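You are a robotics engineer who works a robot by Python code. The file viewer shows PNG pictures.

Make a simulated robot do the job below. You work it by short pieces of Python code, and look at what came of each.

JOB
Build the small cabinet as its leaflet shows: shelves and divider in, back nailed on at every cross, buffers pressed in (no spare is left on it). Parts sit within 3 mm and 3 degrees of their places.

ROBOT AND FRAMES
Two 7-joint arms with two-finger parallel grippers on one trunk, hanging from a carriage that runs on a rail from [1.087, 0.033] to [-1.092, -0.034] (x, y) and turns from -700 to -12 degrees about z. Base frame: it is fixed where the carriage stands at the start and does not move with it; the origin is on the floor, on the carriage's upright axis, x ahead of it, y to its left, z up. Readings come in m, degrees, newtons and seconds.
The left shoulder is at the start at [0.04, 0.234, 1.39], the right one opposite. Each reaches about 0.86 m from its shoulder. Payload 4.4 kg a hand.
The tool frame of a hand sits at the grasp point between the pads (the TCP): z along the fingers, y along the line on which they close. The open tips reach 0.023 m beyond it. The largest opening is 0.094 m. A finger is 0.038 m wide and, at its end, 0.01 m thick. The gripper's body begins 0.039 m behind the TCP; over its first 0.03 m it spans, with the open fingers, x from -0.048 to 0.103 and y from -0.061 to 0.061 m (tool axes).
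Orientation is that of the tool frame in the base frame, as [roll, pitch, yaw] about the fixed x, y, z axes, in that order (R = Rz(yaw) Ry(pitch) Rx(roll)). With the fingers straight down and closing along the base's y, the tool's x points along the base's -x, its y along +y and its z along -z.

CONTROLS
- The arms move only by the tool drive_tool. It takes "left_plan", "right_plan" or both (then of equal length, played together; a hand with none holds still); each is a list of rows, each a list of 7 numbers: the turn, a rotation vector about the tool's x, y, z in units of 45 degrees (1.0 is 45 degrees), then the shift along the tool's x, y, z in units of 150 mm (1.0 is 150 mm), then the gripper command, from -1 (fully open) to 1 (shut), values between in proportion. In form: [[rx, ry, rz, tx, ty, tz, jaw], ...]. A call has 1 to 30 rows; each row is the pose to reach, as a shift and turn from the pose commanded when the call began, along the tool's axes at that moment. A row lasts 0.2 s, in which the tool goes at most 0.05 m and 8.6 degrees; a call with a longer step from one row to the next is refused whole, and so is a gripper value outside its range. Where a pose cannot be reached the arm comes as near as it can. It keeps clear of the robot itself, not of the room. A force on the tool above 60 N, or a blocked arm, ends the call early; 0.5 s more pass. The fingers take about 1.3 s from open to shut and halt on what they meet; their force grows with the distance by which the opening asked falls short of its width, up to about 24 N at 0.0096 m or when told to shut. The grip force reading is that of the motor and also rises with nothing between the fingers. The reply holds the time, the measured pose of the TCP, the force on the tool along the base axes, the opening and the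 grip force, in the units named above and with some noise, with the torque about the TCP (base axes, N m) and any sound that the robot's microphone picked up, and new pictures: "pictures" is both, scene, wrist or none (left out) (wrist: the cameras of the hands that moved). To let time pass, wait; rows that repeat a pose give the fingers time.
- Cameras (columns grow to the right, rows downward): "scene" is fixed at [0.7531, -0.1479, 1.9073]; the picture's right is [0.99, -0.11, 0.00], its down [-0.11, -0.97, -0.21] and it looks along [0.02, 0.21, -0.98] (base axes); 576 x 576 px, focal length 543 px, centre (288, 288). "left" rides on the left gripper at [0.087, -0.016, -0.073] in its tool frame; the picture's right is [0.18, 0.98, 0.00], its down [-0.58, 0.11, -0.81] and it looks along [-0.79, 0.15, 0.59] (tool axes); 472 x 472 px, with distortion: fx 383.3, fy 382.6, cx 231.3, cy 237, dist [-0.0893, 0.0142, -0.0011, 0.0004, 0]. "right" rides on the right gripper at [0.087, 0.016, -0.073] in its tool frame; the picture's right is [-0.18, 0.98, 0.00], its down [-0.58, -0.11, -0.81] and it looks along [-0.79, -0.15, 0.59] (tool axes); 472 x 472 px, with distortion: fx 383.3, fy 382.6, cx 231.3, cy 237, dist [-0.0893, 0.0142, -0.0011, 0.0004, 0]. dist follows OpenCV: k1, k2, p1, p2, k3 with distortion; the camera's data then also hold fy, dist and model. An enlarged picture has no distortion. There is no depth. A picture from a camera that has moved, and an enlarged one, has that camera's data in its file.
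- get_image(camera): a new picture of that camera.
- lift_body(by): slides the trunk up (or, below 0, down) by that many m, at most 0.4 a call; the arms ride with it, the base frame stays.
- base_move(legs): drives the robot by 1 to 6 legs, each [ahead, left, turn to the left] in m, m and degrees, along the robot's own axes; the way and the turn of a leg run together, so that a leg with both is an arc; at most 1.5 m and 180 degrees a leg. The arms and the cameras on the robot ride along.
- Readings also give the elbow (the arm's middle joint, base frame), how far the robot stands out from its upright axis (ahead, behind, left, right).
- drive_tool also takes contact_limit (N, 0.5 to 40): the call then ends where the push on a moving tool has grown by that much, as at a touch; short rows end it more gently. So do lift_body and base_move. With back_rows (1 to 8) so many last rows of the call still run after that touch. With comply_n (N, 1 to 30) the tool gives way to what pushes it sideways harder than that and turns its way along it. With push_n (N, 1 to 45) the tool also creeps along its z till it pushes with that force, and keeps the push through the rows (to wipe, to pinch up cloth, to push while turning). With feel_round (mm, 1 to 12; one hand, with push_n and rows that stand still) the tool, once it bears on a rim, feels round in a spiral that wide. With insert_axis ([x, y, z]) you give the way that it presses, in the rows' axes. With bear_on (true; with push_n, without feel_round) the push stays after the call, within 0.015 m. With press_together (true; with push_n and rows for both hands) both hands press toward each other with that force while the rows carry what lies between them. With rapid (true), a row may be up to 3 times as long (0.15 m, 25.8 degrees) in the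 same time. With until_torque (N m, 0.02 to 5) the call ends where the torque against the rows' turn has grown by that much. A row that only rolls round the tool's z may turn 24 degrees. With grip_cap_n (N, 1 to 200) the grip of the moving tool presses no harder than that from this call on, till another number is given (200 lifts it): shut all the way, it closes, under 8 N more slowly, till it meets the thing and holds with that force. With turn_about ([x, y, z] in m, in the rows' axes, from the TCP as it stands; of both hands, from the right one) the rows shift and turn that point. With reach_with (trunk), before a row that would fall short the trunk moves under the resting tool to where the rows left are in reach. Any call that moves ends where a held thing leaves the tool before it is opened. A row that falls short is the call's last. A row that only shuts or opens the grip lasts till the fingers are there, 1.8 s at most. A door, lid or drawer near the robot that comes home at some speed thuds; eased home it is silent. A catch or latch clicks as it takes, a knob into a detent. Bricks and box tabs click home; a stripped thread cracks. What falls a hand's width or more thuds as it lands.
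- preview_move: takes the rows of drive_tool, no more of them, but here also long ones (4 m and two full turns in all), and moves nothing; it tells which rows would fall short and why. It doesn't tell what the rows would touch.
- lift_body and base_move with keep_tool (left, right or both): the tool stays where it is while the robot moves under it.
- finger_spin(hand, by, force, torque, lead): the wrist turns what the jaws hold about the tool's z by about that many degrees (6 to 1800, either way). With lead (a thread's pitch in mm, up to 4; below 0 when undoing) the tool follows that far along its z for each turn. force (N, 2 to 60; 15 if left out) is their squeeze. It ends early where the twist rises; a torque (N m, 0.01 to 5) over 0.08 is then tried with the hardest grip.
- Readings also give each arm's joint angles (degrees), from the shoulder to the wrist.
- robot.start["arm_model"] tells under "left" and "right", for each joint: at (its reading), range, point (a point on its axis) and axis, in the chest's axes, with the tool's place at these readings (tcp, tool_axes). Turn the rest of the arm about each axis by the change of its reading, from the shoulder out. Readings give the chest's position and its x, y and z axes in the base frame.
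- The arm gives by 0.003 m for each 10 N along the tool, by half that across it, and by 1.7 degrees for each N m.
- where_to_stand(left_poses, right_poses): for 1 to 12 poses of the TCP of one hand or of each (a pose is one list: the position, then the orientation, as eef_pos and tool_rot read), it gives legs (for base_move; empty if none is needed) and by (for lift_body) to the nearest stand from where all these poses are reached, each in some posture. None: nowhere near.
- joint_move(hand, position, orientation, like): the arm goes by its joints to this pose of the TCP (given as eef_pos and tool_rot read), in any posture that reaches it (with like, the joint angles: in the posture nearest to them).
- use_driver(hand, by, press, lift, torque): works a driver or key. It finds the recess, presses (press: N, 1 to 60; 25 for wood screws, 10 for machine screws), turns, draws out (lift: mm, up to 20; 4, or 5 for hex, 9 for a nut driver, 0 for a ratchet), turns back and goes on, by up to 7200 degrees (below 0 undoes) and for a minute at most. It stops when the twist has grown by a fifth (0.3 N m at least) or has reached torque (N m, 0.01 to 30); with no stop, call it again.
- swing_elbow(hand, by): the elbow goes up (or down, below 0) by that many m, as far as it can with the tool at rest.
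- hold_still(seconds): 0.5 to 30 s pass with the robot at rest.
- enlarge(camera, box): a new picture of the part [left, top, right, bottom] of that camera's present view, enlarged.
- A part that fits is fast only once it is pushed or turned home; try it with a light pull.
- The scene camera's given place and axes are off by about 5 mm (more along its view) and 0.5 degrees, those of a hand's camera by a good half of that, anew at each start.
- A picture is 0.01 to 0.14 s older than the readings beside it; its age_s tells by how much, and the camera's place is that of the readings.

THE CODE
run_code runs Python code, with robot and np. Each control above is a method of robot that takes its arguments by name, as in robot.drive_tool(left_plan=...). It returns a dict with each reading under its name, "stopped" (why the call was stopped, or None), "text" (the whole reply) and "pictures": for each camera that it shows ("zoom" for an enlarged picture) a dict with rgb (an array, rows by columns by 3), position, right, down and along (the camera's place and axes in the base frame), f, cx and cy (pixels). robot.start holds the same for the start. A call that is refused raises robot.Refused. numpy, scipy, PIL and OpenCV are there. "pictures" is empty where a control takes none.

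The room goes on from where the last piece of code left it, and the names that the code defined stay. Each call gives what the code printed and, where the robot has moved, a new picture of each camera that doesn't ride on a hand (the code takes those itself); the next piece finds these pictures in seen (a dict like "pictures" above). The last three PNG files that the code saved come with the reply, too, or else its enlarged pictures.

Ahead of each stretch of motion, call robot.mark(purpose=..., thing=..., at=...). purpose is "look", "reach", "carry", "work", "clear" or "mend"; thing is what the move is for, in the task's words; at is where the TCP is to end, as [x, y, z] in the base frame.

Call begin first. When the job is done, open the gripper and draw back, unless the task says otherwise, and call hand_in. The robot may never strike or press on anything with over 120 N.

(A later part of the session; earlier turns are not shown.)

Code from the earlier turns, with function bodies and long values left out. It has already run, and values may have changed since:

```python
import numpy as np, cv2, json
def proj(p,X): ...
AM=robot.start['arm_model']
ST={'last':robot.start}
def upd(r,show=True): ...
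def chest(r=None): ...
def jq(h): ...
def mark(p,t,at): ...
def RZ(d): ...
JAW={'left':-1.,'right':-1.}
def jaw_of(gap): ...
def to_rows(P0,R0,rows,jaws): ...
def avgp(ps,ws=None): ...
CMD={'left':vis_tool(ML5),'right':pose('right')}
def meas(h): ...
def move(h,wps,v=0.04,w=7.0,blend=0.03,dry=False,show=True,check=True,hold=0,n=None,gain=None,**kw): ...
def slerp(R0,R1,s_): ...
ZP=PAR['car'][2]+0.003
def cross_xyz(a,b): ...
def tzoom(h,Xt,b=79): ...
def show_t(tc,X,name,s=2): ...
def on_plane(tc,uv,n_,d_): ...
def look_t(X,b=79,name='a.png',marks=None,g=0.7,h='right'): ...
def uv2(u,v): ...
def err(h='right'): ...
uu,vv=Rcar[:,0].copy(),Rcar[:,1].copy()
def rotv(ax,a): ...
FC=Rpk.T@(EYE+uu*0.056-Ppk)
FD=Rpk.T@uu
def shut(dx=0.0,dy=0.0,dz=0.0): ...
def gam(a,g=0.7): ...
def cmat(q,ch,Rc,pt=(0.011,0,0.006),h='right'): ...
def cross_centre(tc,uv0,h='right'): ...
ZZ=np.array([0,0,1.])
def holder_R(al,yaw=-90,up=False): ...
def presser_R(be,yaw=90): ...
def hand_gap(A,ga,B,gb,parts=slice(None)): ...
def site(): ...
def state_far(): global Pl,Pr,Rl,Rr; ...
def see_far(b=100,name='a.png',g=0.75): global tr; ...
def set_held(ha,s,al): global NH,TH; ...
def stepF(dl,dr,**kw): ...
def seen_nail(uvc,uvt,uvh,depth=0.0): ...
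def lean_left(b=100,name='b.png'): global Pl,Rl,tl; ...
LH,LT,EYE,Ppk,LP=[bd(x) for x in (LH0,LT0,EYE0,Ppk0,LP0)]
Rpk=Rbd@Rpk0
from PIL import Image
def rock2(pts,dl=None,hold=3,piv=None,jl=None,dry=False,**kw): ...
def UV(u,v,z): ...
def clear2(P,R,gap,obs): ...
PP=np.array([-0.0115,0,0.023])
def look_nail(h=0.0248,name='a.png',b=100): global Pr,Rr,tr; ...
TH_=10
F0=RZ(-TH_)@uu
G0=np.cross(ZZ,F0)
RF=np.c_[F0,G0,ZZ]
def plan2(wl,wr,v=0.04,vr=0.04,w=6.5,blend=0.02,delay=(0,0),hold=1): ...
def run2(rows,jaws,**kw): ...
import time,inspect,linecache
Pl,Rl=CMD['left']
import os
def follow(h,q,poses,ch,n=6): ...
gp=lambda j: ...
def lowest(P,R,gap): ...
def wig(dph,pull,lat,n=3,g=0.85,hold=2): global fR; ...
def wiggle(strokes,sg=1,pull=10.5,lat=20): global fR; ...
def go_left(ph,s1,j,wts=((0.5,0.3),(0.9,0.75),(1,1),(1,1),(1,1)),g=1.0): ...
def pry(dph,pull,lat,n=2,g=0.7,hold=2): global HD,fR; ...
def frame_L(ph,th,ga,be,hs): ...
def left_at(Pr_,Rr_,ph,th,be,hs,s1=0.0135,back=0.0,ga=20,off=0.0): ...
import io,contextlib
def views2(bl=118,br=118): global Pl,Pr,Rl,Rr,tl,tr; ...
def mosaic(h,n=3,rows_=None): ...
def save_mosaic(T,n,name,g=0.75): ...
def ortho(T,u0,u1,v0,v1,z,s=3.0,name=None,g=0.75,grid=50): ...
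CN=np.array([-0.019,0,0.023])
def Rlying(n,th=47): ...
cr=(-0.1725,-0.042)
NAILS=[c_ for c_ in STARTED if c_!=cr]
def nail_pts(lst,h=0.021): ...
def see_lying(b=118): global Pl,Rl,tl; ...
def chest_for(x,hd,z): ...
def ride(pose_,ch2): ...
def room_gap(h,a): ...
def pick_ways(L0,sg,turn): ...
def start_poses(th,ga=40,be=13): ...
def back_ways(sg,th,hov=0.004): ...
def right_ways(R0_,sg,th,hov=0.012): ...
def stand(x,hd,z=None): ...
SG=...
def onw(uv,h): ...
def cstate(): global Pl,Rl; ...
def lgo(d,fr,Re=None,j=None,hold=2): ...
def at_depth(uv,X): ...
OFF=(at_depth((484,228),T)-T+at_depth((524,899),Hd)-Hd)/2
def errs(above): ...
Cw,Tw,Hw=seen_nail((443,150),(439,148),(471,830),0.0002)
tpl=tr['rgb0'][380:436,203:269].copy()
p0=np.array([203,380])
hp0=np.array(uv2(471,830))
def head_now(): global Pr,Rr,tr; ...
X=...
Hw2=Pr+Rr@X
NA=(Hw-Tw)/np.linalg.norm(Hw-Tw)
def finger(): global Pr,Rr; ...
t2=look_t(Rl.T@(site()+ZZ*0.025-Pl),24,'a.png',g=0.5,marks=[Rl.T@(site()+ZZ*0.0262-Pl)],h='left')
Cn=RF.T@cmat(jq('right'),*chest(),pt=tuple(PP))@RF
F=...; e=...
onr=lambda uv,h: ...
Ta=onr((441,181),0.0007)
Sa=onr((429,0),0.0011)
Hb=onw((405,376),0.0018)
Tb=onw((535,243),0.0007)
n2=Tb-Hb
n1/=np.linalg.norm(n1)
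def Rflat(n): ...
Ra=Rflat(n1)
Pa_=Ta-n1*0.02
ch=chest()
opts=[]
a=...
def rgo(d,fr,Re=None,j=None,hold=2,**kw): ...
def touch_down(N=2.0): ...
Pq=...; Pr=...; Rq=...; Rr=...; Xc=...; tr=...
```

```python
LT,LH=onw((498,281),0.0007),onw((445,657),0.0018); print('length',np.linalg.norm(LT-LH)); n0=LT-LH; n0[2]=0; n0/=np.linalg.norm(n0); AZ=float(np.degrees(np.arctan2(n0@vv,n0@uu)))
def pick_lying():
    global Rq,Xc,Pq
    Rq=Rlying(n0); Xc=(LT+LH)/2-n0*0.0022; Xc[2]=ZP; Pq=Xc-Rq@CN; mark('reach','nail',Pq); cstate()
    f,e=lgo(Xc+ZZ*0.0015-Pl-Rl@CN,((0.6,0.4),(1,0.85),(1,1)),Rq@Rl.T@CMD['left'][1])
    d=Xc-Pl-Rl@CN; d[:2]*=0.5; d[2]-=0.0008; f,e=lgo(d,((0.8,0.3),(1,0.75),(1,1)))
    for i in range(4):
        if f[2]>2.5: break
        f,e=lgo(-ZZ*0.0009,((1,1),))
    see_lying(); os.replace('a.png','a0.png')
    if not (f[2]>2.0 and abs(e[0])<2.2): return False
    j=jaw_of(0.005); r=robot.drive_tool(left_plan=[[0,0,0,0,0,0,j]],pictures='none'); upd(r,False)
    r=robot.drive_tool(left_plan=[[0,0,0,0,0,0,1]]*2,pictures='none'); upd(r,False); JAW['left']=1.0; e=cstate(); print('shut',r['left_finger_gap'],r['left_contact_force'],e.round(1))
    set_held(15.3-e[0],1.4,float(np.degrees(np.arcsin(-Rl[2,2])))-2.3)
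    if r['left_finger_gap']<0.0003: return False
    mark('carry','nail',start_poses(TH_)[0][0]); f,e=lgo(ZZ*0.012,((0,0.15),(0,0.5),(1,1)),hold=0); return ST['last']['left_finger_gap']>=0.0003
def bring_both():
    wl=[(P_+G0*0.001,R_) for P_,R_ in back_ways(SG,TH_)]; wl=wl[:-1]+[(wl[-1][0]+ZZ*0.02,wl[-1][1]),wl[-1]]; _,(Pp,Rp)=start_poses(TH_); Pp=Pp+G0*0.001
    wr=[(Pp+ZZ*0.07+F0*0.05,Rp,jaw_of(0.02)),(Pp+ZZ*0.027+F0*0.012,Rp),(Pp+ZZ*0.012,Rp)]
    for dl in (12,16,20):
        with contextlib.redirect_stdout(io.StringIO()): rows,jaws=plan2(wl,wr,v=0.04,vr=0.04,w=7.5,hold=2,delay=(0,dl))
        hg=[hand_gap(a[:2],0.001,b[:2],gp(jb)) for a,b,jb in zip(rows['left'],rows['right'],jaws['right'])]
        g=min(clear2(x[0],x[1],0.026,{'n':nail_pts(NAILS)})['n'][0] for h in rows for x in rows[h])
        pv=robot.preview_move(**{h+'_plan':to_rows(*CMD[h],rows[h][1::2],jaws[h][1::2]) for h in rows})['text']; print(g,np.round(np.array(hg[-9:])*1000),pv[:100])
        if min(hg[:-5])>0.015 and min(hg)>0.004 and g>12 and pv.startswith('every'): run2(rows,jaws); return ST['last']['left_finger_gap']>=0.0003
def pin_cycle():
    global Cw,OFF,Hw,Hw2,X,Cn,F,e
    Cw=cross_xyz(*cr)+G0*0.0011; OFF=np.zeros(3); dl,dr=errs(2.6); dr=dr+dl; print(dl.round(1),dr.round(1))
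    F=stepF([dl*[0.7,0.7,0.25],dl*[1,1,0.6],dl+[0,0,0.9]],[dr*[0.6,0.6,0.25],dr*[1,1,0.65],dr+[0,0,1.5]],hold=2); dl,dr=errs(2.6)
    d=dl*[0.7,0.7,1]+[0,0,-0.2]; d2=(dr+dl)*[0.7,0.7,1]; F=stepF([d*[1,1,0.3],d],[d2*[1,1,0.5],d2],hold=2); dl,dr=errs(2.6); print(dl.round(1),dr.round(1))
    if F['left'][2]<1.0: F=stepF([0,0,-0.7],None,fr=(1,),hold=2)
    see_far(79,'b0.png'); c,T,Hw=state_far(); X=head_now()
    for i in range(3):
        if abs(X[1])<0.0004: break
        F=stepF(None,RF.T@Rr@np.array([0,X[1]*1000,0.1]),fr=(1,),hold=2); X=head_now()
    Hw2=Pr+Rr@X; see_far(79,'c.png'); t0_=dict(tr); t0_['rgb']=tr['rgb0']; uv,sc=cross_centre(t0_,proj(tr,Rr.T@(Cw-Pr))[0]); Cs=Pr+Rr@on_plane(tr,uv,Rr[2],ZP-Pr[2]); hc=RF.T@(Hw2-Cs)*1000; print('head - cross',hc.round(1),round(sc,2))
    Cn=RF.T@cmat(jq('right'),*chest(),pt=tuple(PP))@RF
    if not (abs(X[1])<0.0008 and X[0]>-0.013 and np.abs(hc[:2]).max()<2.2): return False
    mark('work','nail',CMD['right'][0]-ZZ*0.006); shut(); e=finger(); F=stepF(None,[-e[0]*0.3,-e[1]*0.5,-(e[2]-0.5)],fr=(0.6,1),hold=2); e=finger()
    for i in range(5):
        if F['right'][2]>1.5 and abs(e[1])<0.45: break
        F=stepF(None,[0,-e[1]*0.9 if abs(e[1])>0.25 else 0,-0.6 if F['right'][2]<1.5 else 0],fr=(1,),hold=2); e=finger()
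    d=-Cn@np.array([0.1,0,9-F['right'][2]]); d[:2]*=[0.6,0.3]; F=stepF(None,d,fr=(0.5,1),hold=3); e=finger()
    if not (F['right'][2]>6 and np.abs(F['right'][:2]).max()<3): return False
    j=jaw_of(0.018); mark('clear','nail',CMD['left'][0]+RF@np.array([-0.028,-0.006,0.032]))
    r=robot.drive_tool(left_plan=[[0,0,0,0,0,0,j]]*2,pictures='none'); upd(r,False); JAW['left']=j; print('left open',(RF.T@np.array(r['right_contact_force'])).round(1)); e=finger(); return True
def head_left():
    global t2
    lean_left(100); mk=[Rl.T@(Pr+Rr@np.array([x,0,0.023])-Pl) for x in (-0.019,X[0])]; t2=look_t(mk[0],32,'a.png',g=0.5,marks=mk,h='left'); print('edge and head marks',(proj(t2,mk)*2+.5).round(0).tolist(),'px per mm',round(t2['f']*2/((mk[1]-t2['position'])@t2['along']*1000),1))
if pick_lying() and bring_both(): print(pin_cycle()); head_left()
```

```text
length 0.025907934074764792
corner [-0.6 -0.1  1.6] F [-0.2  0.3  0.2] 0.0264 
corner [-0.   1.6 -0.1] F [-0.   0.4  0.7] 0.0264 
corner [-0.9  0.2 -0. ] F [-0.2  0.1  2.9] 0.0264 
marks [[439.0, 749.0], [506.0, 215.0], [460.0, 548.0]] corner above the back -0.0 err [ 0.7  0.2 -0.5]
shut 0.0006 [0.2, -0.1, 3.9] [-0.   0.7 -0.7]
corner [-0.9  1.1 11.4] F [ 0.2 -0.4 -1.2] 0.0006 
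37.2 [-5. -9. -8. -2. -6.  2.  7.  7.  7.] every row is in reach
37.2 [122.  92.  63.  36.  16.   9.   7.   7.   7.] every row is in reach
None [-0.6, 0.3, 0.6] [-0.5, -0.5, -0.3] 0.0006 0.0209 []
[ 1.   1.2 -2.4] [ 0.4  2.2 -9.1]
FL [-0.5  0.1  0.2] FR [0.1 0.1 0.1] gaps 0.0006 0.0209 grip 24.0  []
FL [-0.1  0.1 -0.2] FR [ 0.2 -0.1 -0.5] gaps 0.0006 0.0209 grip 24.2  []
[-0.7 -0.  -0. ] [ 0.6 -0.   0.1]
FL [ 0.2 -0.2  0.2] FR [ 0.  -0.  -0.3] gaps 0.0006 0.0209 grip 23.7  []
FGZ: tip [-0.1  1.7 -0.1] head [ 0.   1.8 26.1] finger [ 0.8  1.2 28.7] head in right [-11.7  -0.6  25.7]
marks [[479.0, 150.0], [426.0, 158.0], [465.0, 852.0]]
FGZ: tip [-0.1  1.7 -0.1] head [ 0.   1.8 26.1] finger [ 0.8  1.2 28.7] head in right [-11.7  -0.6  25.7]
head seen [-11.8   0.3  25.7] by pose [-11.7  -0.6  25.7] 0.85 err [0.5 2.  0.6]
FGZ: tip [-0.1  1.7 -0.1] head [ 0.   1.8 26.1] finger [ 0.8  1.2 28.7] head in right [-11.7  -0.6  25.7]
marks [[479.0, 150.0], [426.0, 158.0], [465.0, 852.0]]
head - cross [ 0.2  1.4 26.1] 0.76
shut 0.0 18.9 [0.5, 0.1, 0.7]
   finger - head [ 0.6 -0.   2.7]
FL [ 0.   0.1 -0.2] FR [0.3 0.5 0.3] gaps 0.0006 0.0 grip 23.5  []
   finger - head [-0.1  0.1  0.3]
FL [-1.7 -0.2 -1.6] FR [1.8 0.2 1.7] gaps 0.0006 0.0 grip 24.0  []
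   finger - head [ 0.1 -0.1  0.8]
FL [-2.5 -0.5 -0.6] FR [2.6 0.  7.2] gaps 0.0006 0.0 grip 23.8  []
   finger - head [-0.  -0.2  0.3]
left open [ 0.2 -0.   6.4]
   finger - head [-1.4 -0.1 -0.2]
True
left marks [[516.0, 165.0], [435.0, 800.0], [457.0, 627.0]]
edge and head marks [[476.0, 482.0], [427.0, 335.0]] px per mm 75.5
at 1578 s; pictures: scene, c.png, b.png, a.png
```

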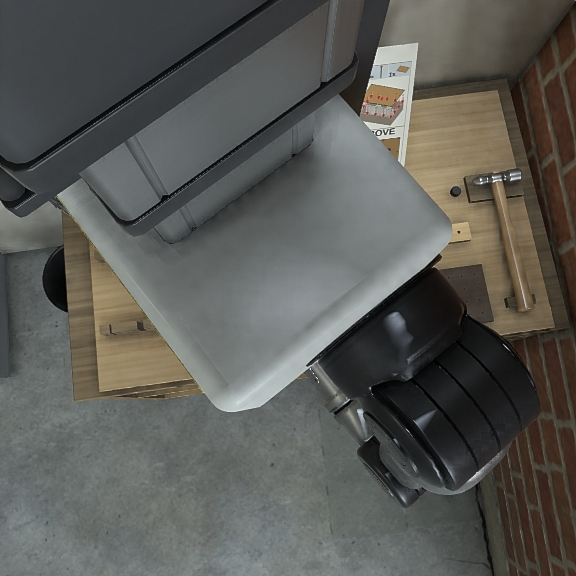

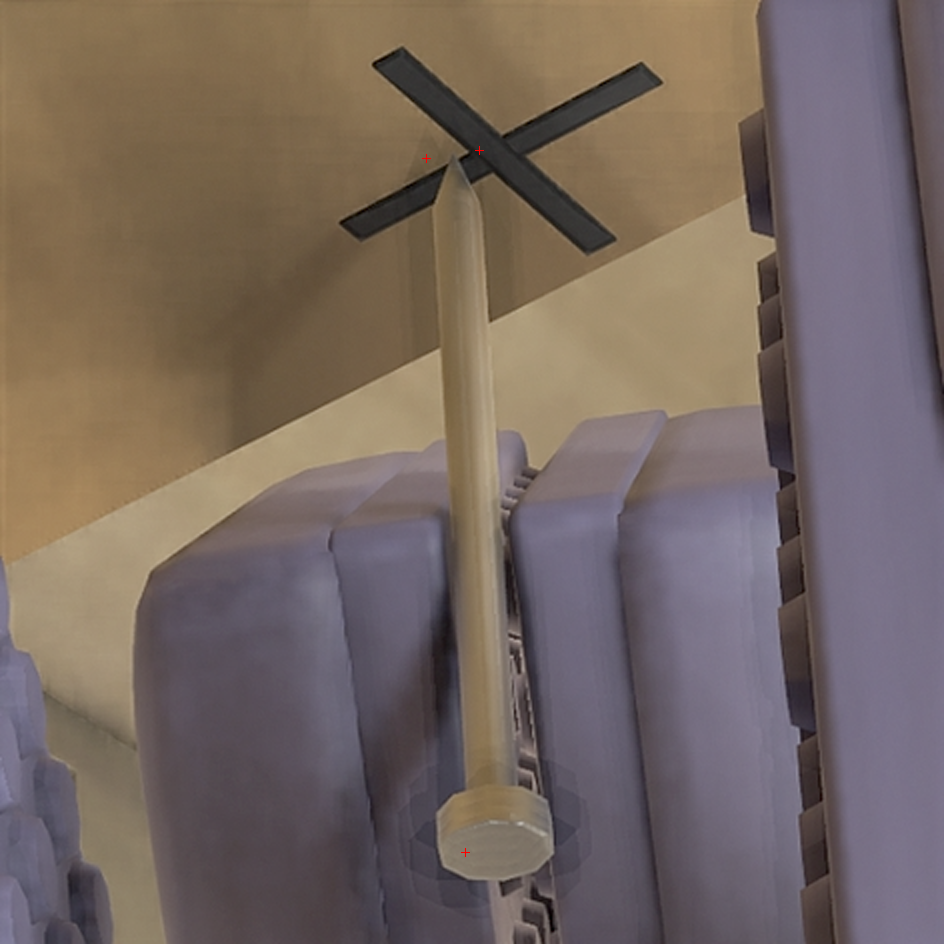

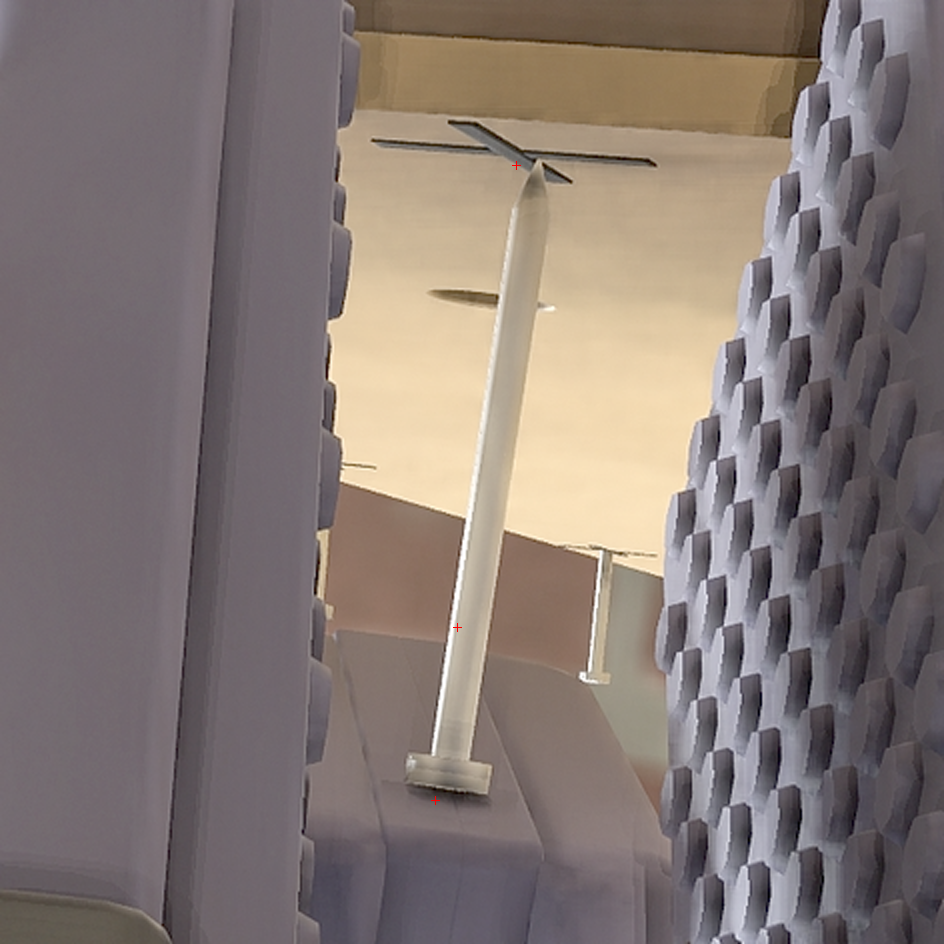

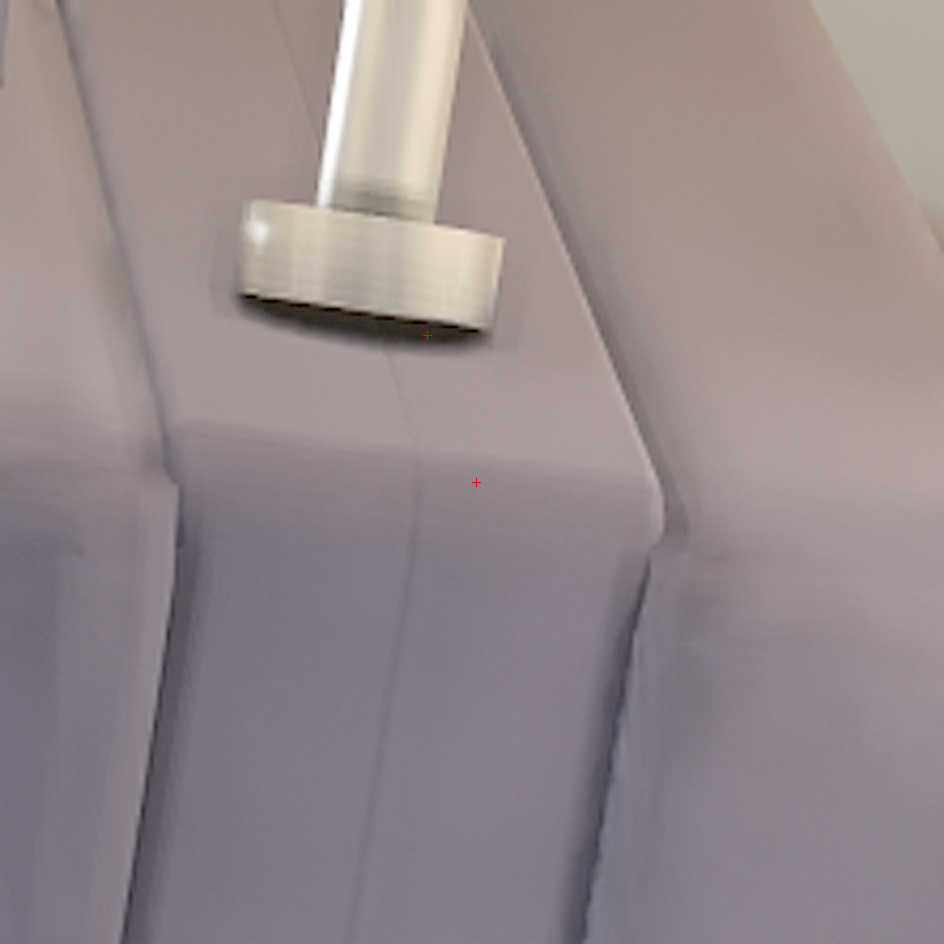

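```python
print(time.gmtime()[3:6]); e0=np.array([-0.4,0.1])
dl=[(-3.5,-0.5,4),(-9,-1.5,10),(-16,-3.5,18),(-23,-5,26),(-28,-6,32)]; t_=-Cn@np.array([0,0,3.5])
pts=[(*(t_*min(1,(i+1)/2)+np.array([-0.5,-0.5,0])*max(0,(i-1)/4)),p_) for i,p_ in enumerate((0,-0.5,-2.5,-5,-7.5,-9.5))]
f=rock2(pts,dl,jl=jaw_of(0.020),piv=np.r_[X[0]+0.001,0,0.023]); e=finger(); mark('work','nail',CMD['right'][0]-ZZ*0.02); Cn=RF.T@cmat(jq('right'),*chest(),pt=tuple(PP))@RF
def lean_of(f,e): return 0.5*(e[:2]-e0)+0.5*25*f[:2]/max(f[2],5)
def load(N,f,e,adv):
    l=lean_of(f,e); early=f[2]<27; df=np.r_[np.clip(-f[:2]*(0.8 if early else 0.5),-1.5,1.5),N-f[2]]; d=-Cn@df+[0,0,-adv]
    if early: d[:2]-=np.clip(l*0.7,-1.5,1.5)
    n=max(2,int(abs(d[2])/2.0)+1); F=stepF(None,d,fr=tuple(np.linspace(0,1,n+1)[1:]),hold=3); e=finger(); print('      lean',lean_of(F['right'],e).round(1)); return F['right'],e
ok=f[2]>5
for i in range(3):
    if not ok or np.abs(lean_of(f,e)).max()<0.8: break
    f,e=load(12,f,e,0.1); ok=f[2]>5
head_left(); os.replace('a.png','a0.png'); os.replace('b.png','b0.png'); ims=[]
for N,adv in ((19,0.5),(27,0.5),(36,0.3),(45,0.3),(51,0.2),(55,0.2)):
    if not ok or e[2]<-5: break
    f,e=load(N,f,e,adv); ok=f[2]>N*0.55 and np.abs(f[:2]).max()<4.2
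    Pl,Rl=avgp(list(meas('left'))); ims.append(gam(tzoom('left',Rl.T@(site()+ZZ*0.013-Pl),100)['rgb'],0.6))
if ims:
    while len(ims)%3: ims.append(ims[-1]*0)
    Image.fromarray(np.vstack([np.hstack(ims[i:i+3]) for i in range(0,len(ims),3)])).save('c.png')
if e[2]<-5 and f[2]>20:
    mark('clear','nail',CMD['right'][0]+ZZ*0.03); F=stepF(None,Cn@(f-[0,0,10]),fr=(0.25,0.55,0.85,1),hold=2); d=Cn@F['right']; F=stepF(None,[d*0.5,d*0.95,d+[0,0,2],d+[0,0,8],d+[0,0,16]],hold=1)
lean_left(100)
Rpk20=Rpk.copy()
def use_pose(c_r,psi,h=0.0):
    R=rotv(ZZ,psi-180)@rotv(Rpk20@np.array([-1.,0,0]),90)@Rpk20; return cross_xyz(*c_r)+ZZ*h-R@FC,R
ORDER=[(0.1725,-0.1225),(0.1725,-0.042),(0.1725,0.042),(0.1725,0.1225),(0.09,-0.1225),(0.0,-0.1225),(-0.09,-0.1225),(0.09,0.1225),(0.0,0.1225),(-0.09,0.1225),(-0.1725,0.1225),(-0.1725,0.042),(-0.1725,-0.042),(-0.1725,-0.1225)]
print('face dir',(use_pose(ORDER[0],180)[1]@FD).round(3))
lo_,hi_=np.array(AM['right']['range']).T; res=[]; t0=time.time(); Rst=(CMD['right'][0]+ZZ*0.1+F0*0.1,CMD['right'][1]); qs=follow('right',jq('right'),[CMD['right'],Rst],chest())['q']
for x in (0.55,0.63,0.7085,0.79):
  for hd in (31.7,48,65,85):
    for z in (1.49,1.42,1.36):
        c2=chest_for(x,hd,z); a=follow('right',qs,[ride(Rst,c2),(Ppk-Rpk[:,2]*0.15,Rpk),(Ppk,Rpk)],c2)
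        pk=a['err']<0.002 and np.minimum(a['q']-lo_,hi_-a['q']).min()>6 and room_gap('right',a)>0.015; q=a['q']; prev=(Ppk+ZZ*0.15,Rpk); out=[]
        for c_r in ORDER:
            best=None
            for psi in (180,155,130):
                b=follow('right',q,[prev,use_pose(c_r,psi,0.13),use_pose(c_r,psi,-0.02)],c2); Q=b['Q'][-4:]; m_=np.minimum(Q-lo_,hi_-Q).min()
                if max(o[2] for o in b['o'][-4:])<0.002 and m_>6 and Q[:,1].min()>0 and Q[:,3].min()>35 and room_gap('right',{k_:b[k_][-4:] for k_ in('o','tg')})>0.02: best=(psi,b['Q'][-4]); break
            out.append(best[0] if best else 0)
            if best: q=best[1]; prev=use_pose(c_r,best[0],0.11)
        res.append((pk,sum(o>0 for o in out),x,hd,z,out,a['q'].round(0)))
res.sort(key=lambda r:-(r[1]+5*r[0])); print(round(time.time()-t0))
for r_ in res[:14]: print(r_)
```

```text
(17, 19, 26)
FR [ 0.6  0.4 12.4] FL [-0.5 -0.1 -0.1] M [ 0.02  0.13 -0.03] finger [-0.3  2.2 25.8] pitch 4.1  []
   finger - head [-0.5  1.  -0.3]
FL [ 0.1 -0.3 -0.2] FR [ 0.5  0.5 10.6] gaps 0.0202 0.0 grip 0.2  []
   finger - head [-0.4  1.1 -0.3]
      lean [0.7 1.1]
FL [ 0.2  0.3 -0.5] FR [ 0.5  0.2 12.8] gaps 0.0202 0.0 grip 0.1  []
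   finger - head [ 0.1  0.  -0.4]
      lean [0.7 0.1]
left marks [[508.0, 219.0], [443.0, 758.0], [461.0, 611.0]]
edge and head marks [[495.0, 501.0], [431.0, 541.0]] px per mm 64.1
FL [0.3 0.1 0. ] FR [ 0.6 -1.1 17.5] gaps 0.0202 0.0 grip 0.1  []
   finger - head [ 0.5 -1.4 -0.2]
      lean [ 0.8 -1.5]
FL [-0.2 -0.1 -0.2] FR [ 1.4 -0.5 25.2] gaps 0.0202 0.0 grip 0.2  []
   finger - head [ 0.8 -0.6 -1.7]
      lean [ 1.3 -0.6]
FL [ 0.2 -0.1  0. ] FR [ 1.5 -1.4 37.5] gaps 0.0202 0.0 grip 0.0  []
   finger - head [ 0.8 -1.3 -3.3]
      lean [ 1.1 -1.2]
FL [-0.1 -0.  -0. ] FR [ 0.5 -0.6 42.4] gaps 0.0202 0.0 grip 0.0  []
   finger - head [ 1.3 -0.6 -4. ]
      lean [ 1.  -0.5]
FL [-0.1  0.1 -0.2] FR [-3.7  1.1 38.6] gaps 0.0202 0.0 grip 0.1  []
   finger - head [ 1.9 -1.5 -7.6]
      lean [-0.  -0.4]
FL [ 0.   0.2 -0.2] FR [ 1.9 -1.8 13.9] gaps 0.0202 0.0 grip 0.1  []
FL [0.4 0.2 0.6] FR [-0.1 -1.1 -0.1] gaps 0.0202 0.0 grip 0.1  []
left marks [[504.0, 222.0], [440.0, 760.0], [457.0, 613.0]]
face dir [ 0.  0. -1.]
23
(True, 10, 0.55, 85, 1.42, [130, 180, 180, 180, 180, 180, 180, 180, 0, 0, 0, 0, 155, 180], array([  2.,  63., -53.,  61.,  49., -33.,  11.]))
(True, 10, 0.63, 65, 1.49, [180, 180, 180, 180, 180, 180, 180, 180, 0, 0, 0, 0, 155, 180], array([ 19.,  33., -45.,  44.,  26., -43.,  -6.]))
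(True, 10, 0.63, 85, 1.49, [155, 180, 180, 180, 180, 180, 180, 180, 0, 0, 0, 0, 155, 180], array([  0.,  52., -51.,  58.,  33., -35.,  22.]))
(True, 10, 0.63, 85, 1.42, [155, 180, 180, 180, 180, 180, 180, 180, 0, 0, 0, 0, 155, 180], array([ -5.,  64., -49.,  77.,  33., -42.,  30.]))
(True, 10, 0.7085, 48, 1.49, [180, 180, 180, 180, 180, 180, 180, 180, 0, 0, 0, 0, 155, 180], array([ 25.,  16., -48.,  42.,  12., -49.,  -9.]))
(True, 10, 0.7085, 65, 1.49, [180, 180, 180, 180, 180, 180, 180, 180, 0, 0, 0, 0, 155, 180], array([ 12.,  34., -45.,  61.,  16., -52.,   7.]))
(True, 10, 0.79, 48, 1.49, [180, 180, 180, 180, 180, 180, 180, 180, 0, 0, 0, 0, 155, 180], array([ 17.,  17., -49.,  58.,   5., -58.,   1.]))
(True, 9, 0.79, 31.7, 1.49, [155, 155, 155, 155, 180, 180, 180, 0, 0, 0, 0, 0, 155, 180], array([ 27.,  -0., -55.,  36.,   2., -50.,  -9.]))
(True, 9, 0.79, 65, 1.49, [0, 180, 180, 180, 180, 180, 180, 180, 0, 0, 0, 0, 155, 180], array([  6.,  31., -45.,  71.,   8., -60.,  15.]))
(True, 8, 0.55, 65, 1.42, [180, 180, 180, 180, 180, 180, 180, 180, 0, 0, 0, 0, 0, 0], array([ 24.,  41., -44.,  47.,  36., -48., -17.]))
(True, 8, 0.63, 48, 1.42, [180, 180, 180, 155, 180, 180, 0, 180, 0, 0, 0, 0, 0, 130], array([ 30.,  23., -45.,  49.,  19., -56., -18.]))
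(True, 8, 0.63, 65, 1.42, [180, 180, 180, 180, 180, 180, 0, 180, 0, 0, 0, 0, 0, 155], array([ 15.,  43., -42.,  67.,  27., -56.,  -1.]))
(True, 8, 0.7085, 48, 1.42, [180, 180, 180, 180, 180, 180, 0, 180, 0, 0, 0, 0, 155, 0], array([ 22.,  24., -45.,  66.,  13., -65.,  -8.]))
(True, 8, 0.79, 48, 1.42, [180, 180, 180, 180, 0, 180, 0, 180, 0, 0, 0, 0, 155, 180], array([ 15.,  23., -47.,  77.,   7., -72.,  -0.]))
at 1591 s; pictures: scene, a0.png, c.png, b.png
```

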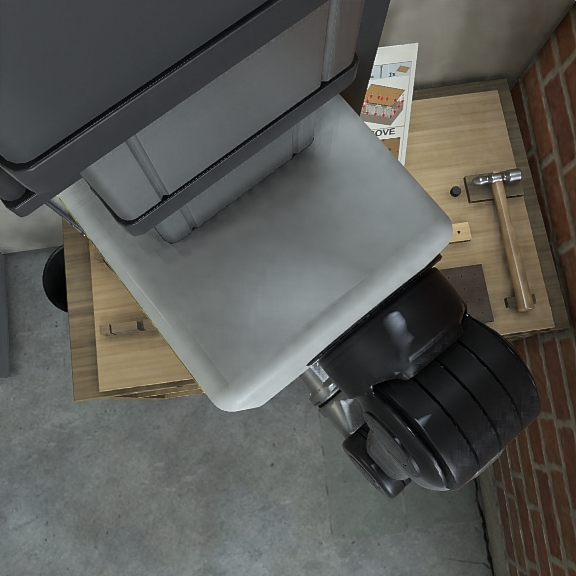

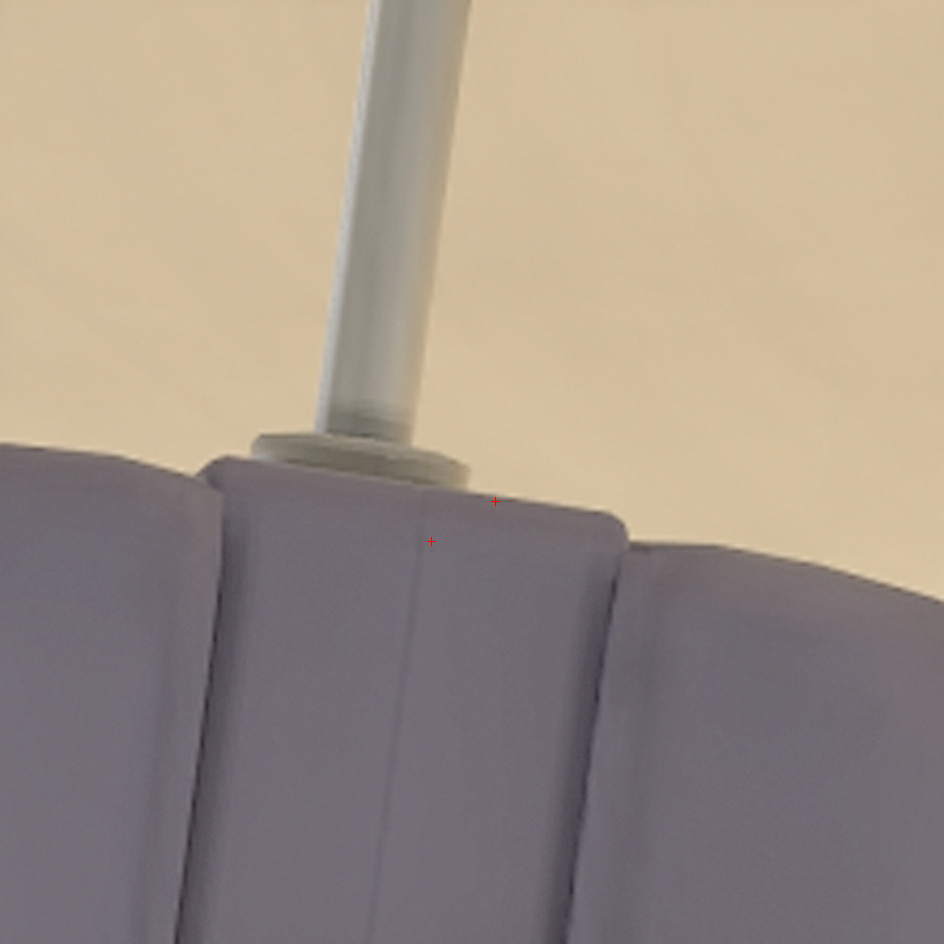

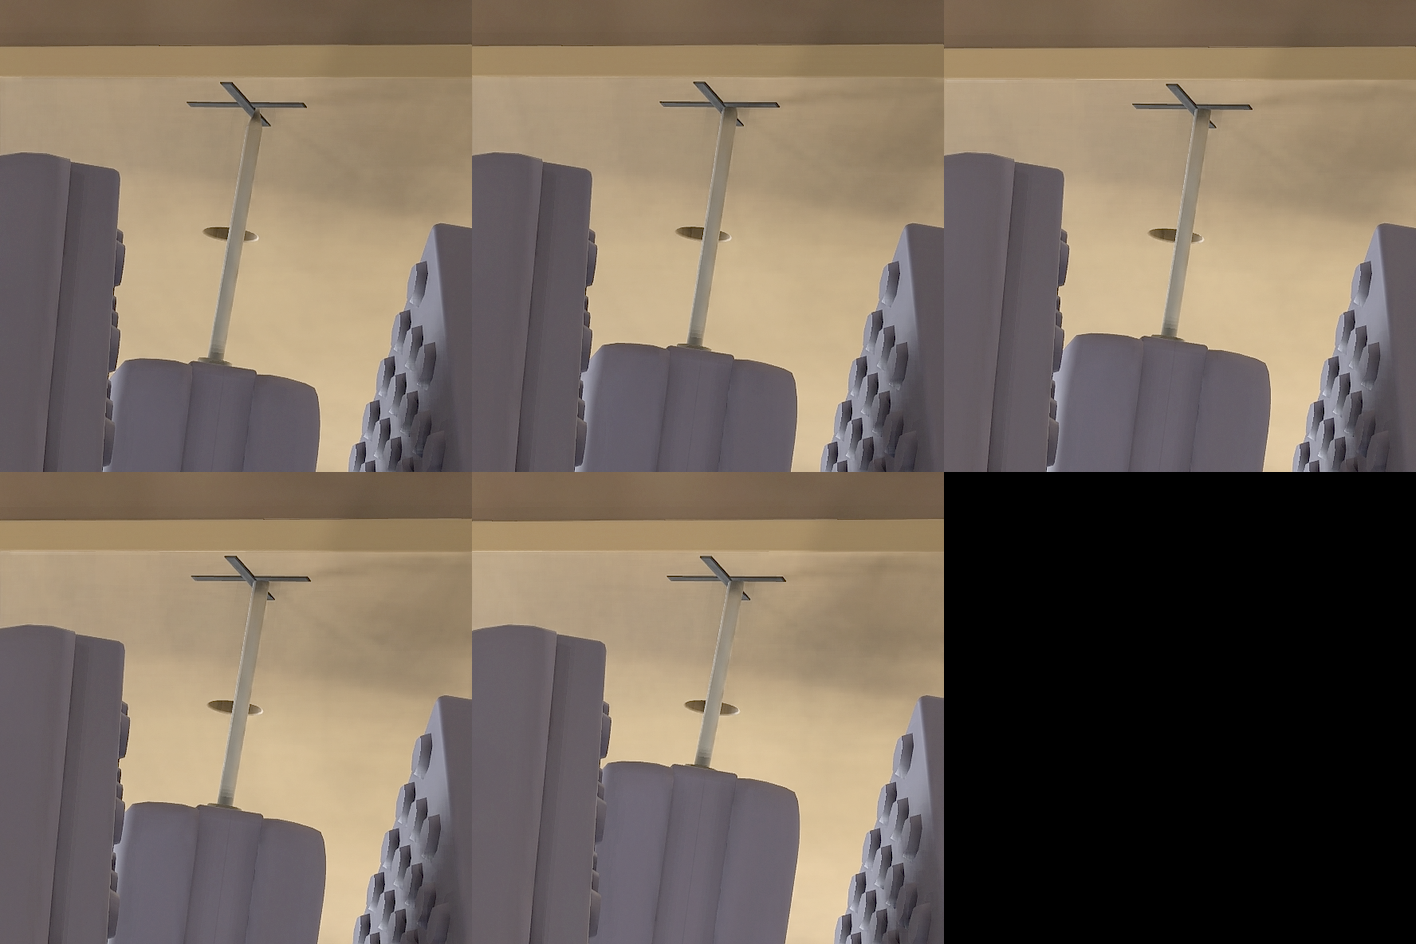

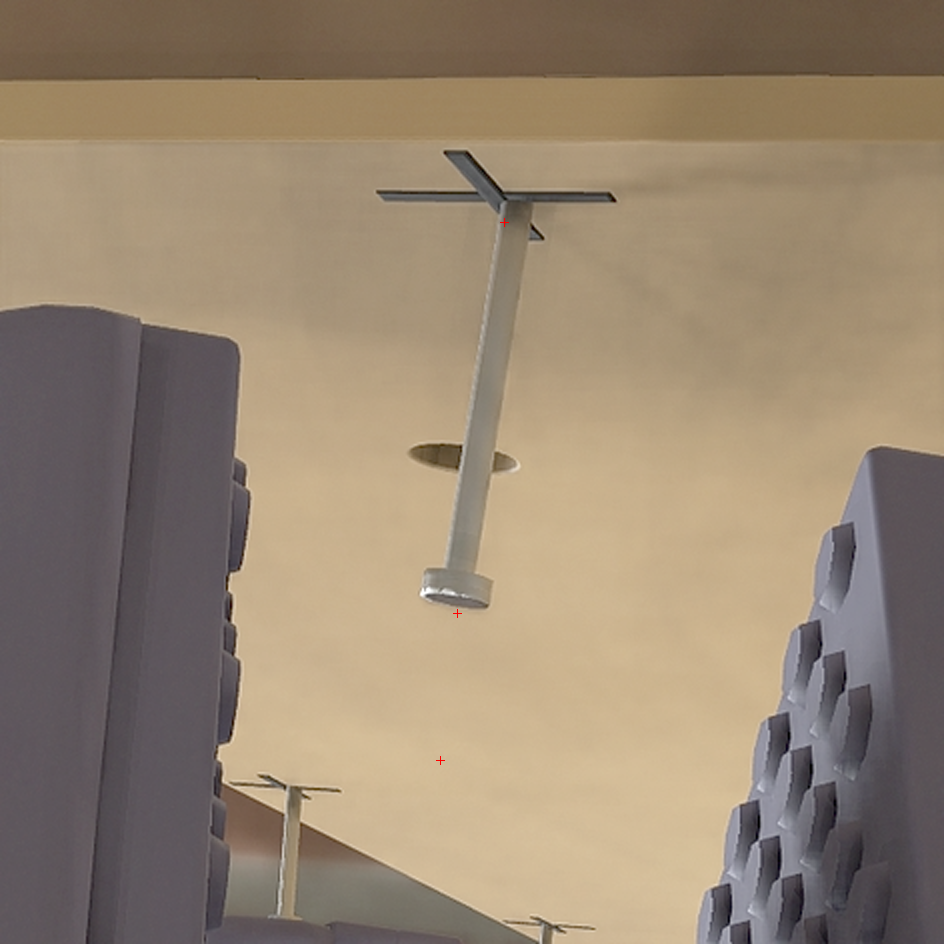

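```python
print(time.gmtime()[3:6]); NAILS=list(ORDER)
for h in CMD: CMD[h]=avgp(list(meas(h)))
zs=robot.enlarge(camera='scene',box=[440,155,560,325])['pictures']['zoom']; Image.fromarray(zs['rgb']).resize((zs['rgb'].shape[1]*2,zs['rgb'].shape[0]*2),Image.BICUBIC).save('s0.png')
Lm,Rm_=CMD['left'],CMD['right']; mark('clear','nail',Rm_[0]+ZZ*0.08+F0*0.1)
rows,jaws=plan2([(Lm[0]-F0*0.02+ZZ*0.045,Lm[1],jaw_of(0.05))],[(Rm_[0]+ZZ*0.03+F0*0.01,Rm_[1],1.0),(Rm_[0]+ZZ*0.08+F0*0.1,Rm_[1],jaw_of(0.045))],v=0.015,vr=0.04,hold=0); run2(rows,jaws)
mark('reach','hammer',Ppk); stand(0.7085,62); ch=chest(); Lm,Rm_=CMD['left'],CMD['right']
Rw=holder_R(38,-90+0); Pw=UV(-70,-15,885+48)-Rw@np.array([0.019,0,0.023]); Ph=Ppk-Rpk[:,2]*0.05
wl=[((Lm[0]+Pw)/2+ZZ*0.02,slerp(Lm[1],Rw,0.6),-1.0),(Pw,Rw)]
wr=[(np.r_[(Rm_[0]*0.3+Ph*0.7)[:2]-[0.03,0.03],1.0],slerp(Rm_[1],Rpk,0.75)),(Ppk-Rpk[:,2]*0.12,Rpk),(Ph,Rpk)]
rows,jaws=plan2(wl,wr,v=0.02,vr=0.045,w=8,hold=2,delay=(4,0))
fl=follow('left',jq('left'),[Lm]+[x[:2] for x in wl],ch); fr_=follow('right',jq('right'),[Rm_]+[x[:2] for x in wr],ch)
hg=min(hand_gap(a[:2],0.094,b[:2],0.045) for a,b in zip(rows['left'],rows['right'])); g=min(clear2(x[0],x[1],0.094,{'n':nail_pts(NAILS)})['n'][0] for h in rows for x in rows[h])
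pv=robot.preview_move(**{h+'_plan':to_rows(*CMD[h],rows[h][1::2],jaws[h][1::2]) for h in rows})['text']; print(hg,g,fl['Q'][:,1].min(),room_gap('left',fl),room_gap('right',fr_),pv[:200])
def see_hammer():
    global Pr,Rr,tr
    Pr,Rr=avgp(list(meas('right'))); hu=Rpk20@FD; hv=-Rpk20[:,0]; mk=[Rr.T@(x-Pr) for x in (EYE,EYE+hu*0.056,EYE-hu*0.05,EYE-hv*0.075,EYE-hv*0.12)]
    tr=look_t(Rr.T@(EYE-hv*0.055-Pr),330,'a.png',g=0.7,marks=mk); print((proj(tr,mk)*2+.5).round(0).tolist(),'err',(err()*1000).round(1))
    save_mosaic(mosaic('right',3,(0,1)),3,'b.png')
if hg>0.015 and g>12 and pv.startswith('every') and fl['Q'][:,1].min()>-8 and room_gap('right',fr_)>0.015:
    run2(rows,jaws); see_hammer(); save_mosaic(mosaic('left',3,(0,1)),3,'c.png'); print(jq('left'),jq('right'))
```

```text
(17, 21, 10)
6 rows; hand gaps [15, 27, 63, 101, 125, 132]
left 6 rows q [-47.  43. -58. 119. -51. -28.  39.] elb [0.326 0.336 1.276] err 0.0 0.0 margin 19.0 j 1 {}
right 6 rows q [  1.  28. -89. 131.   4. -99. -33.] elb [ 0.953 -0.282  1.145] err 0.0 0.0 margin 13.0 j 4 {}
arm to arm 0.016
None [-0.6, 0.6, -0.6] [0.0, 0.0, 0.6] 0.0502 0.0449 []
base [0.7081, 0.0214, 62.7] None
20 rows; hand gaps [136, 152, 181, 208, 228, 240, 247, 253, 261, 270, 280, 293, 309, 326, 338, 337, 339, 341, 341, 341]
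left 20 rows q [-18.  24. -70. 114. -18. -48.  15.] elb [0.364 0.137 1.149] err 0.0 0.0 margin 20.0 j 1 {'nails': (0.032, 'cam')}
right 20 rows q [ 11.  37. -45.  74.  16. -62.   8.] elb [ 1.157 -0.075  1.186] err 0.0 0.0 margin 11.0 j 4 {}
arm to arm 0.139
0.13580200887674373 30.4 24.10608146781693 0.12047955795849966 0.11995004828452445 every row is in reach
None [-0.3, -0.1, -0.4] [-0.1, -0.3, -0.6] 0.0937 0.0449 []
[[508.0, 635.0], [260.0, 593.0], [771.0, 679.0], [447.0, 304.0], [380.0, -64.0]] err [ 0.6 -1.6  0.1]
[-17.8  24.2 -69.9 113.5 -18.5 -47.9  15.6] [ 10.5  36.4 -43.7  74.   15.9 -62.    6.9]
at 1599 s; pictures: scene, a.png, b.png, c.png
```

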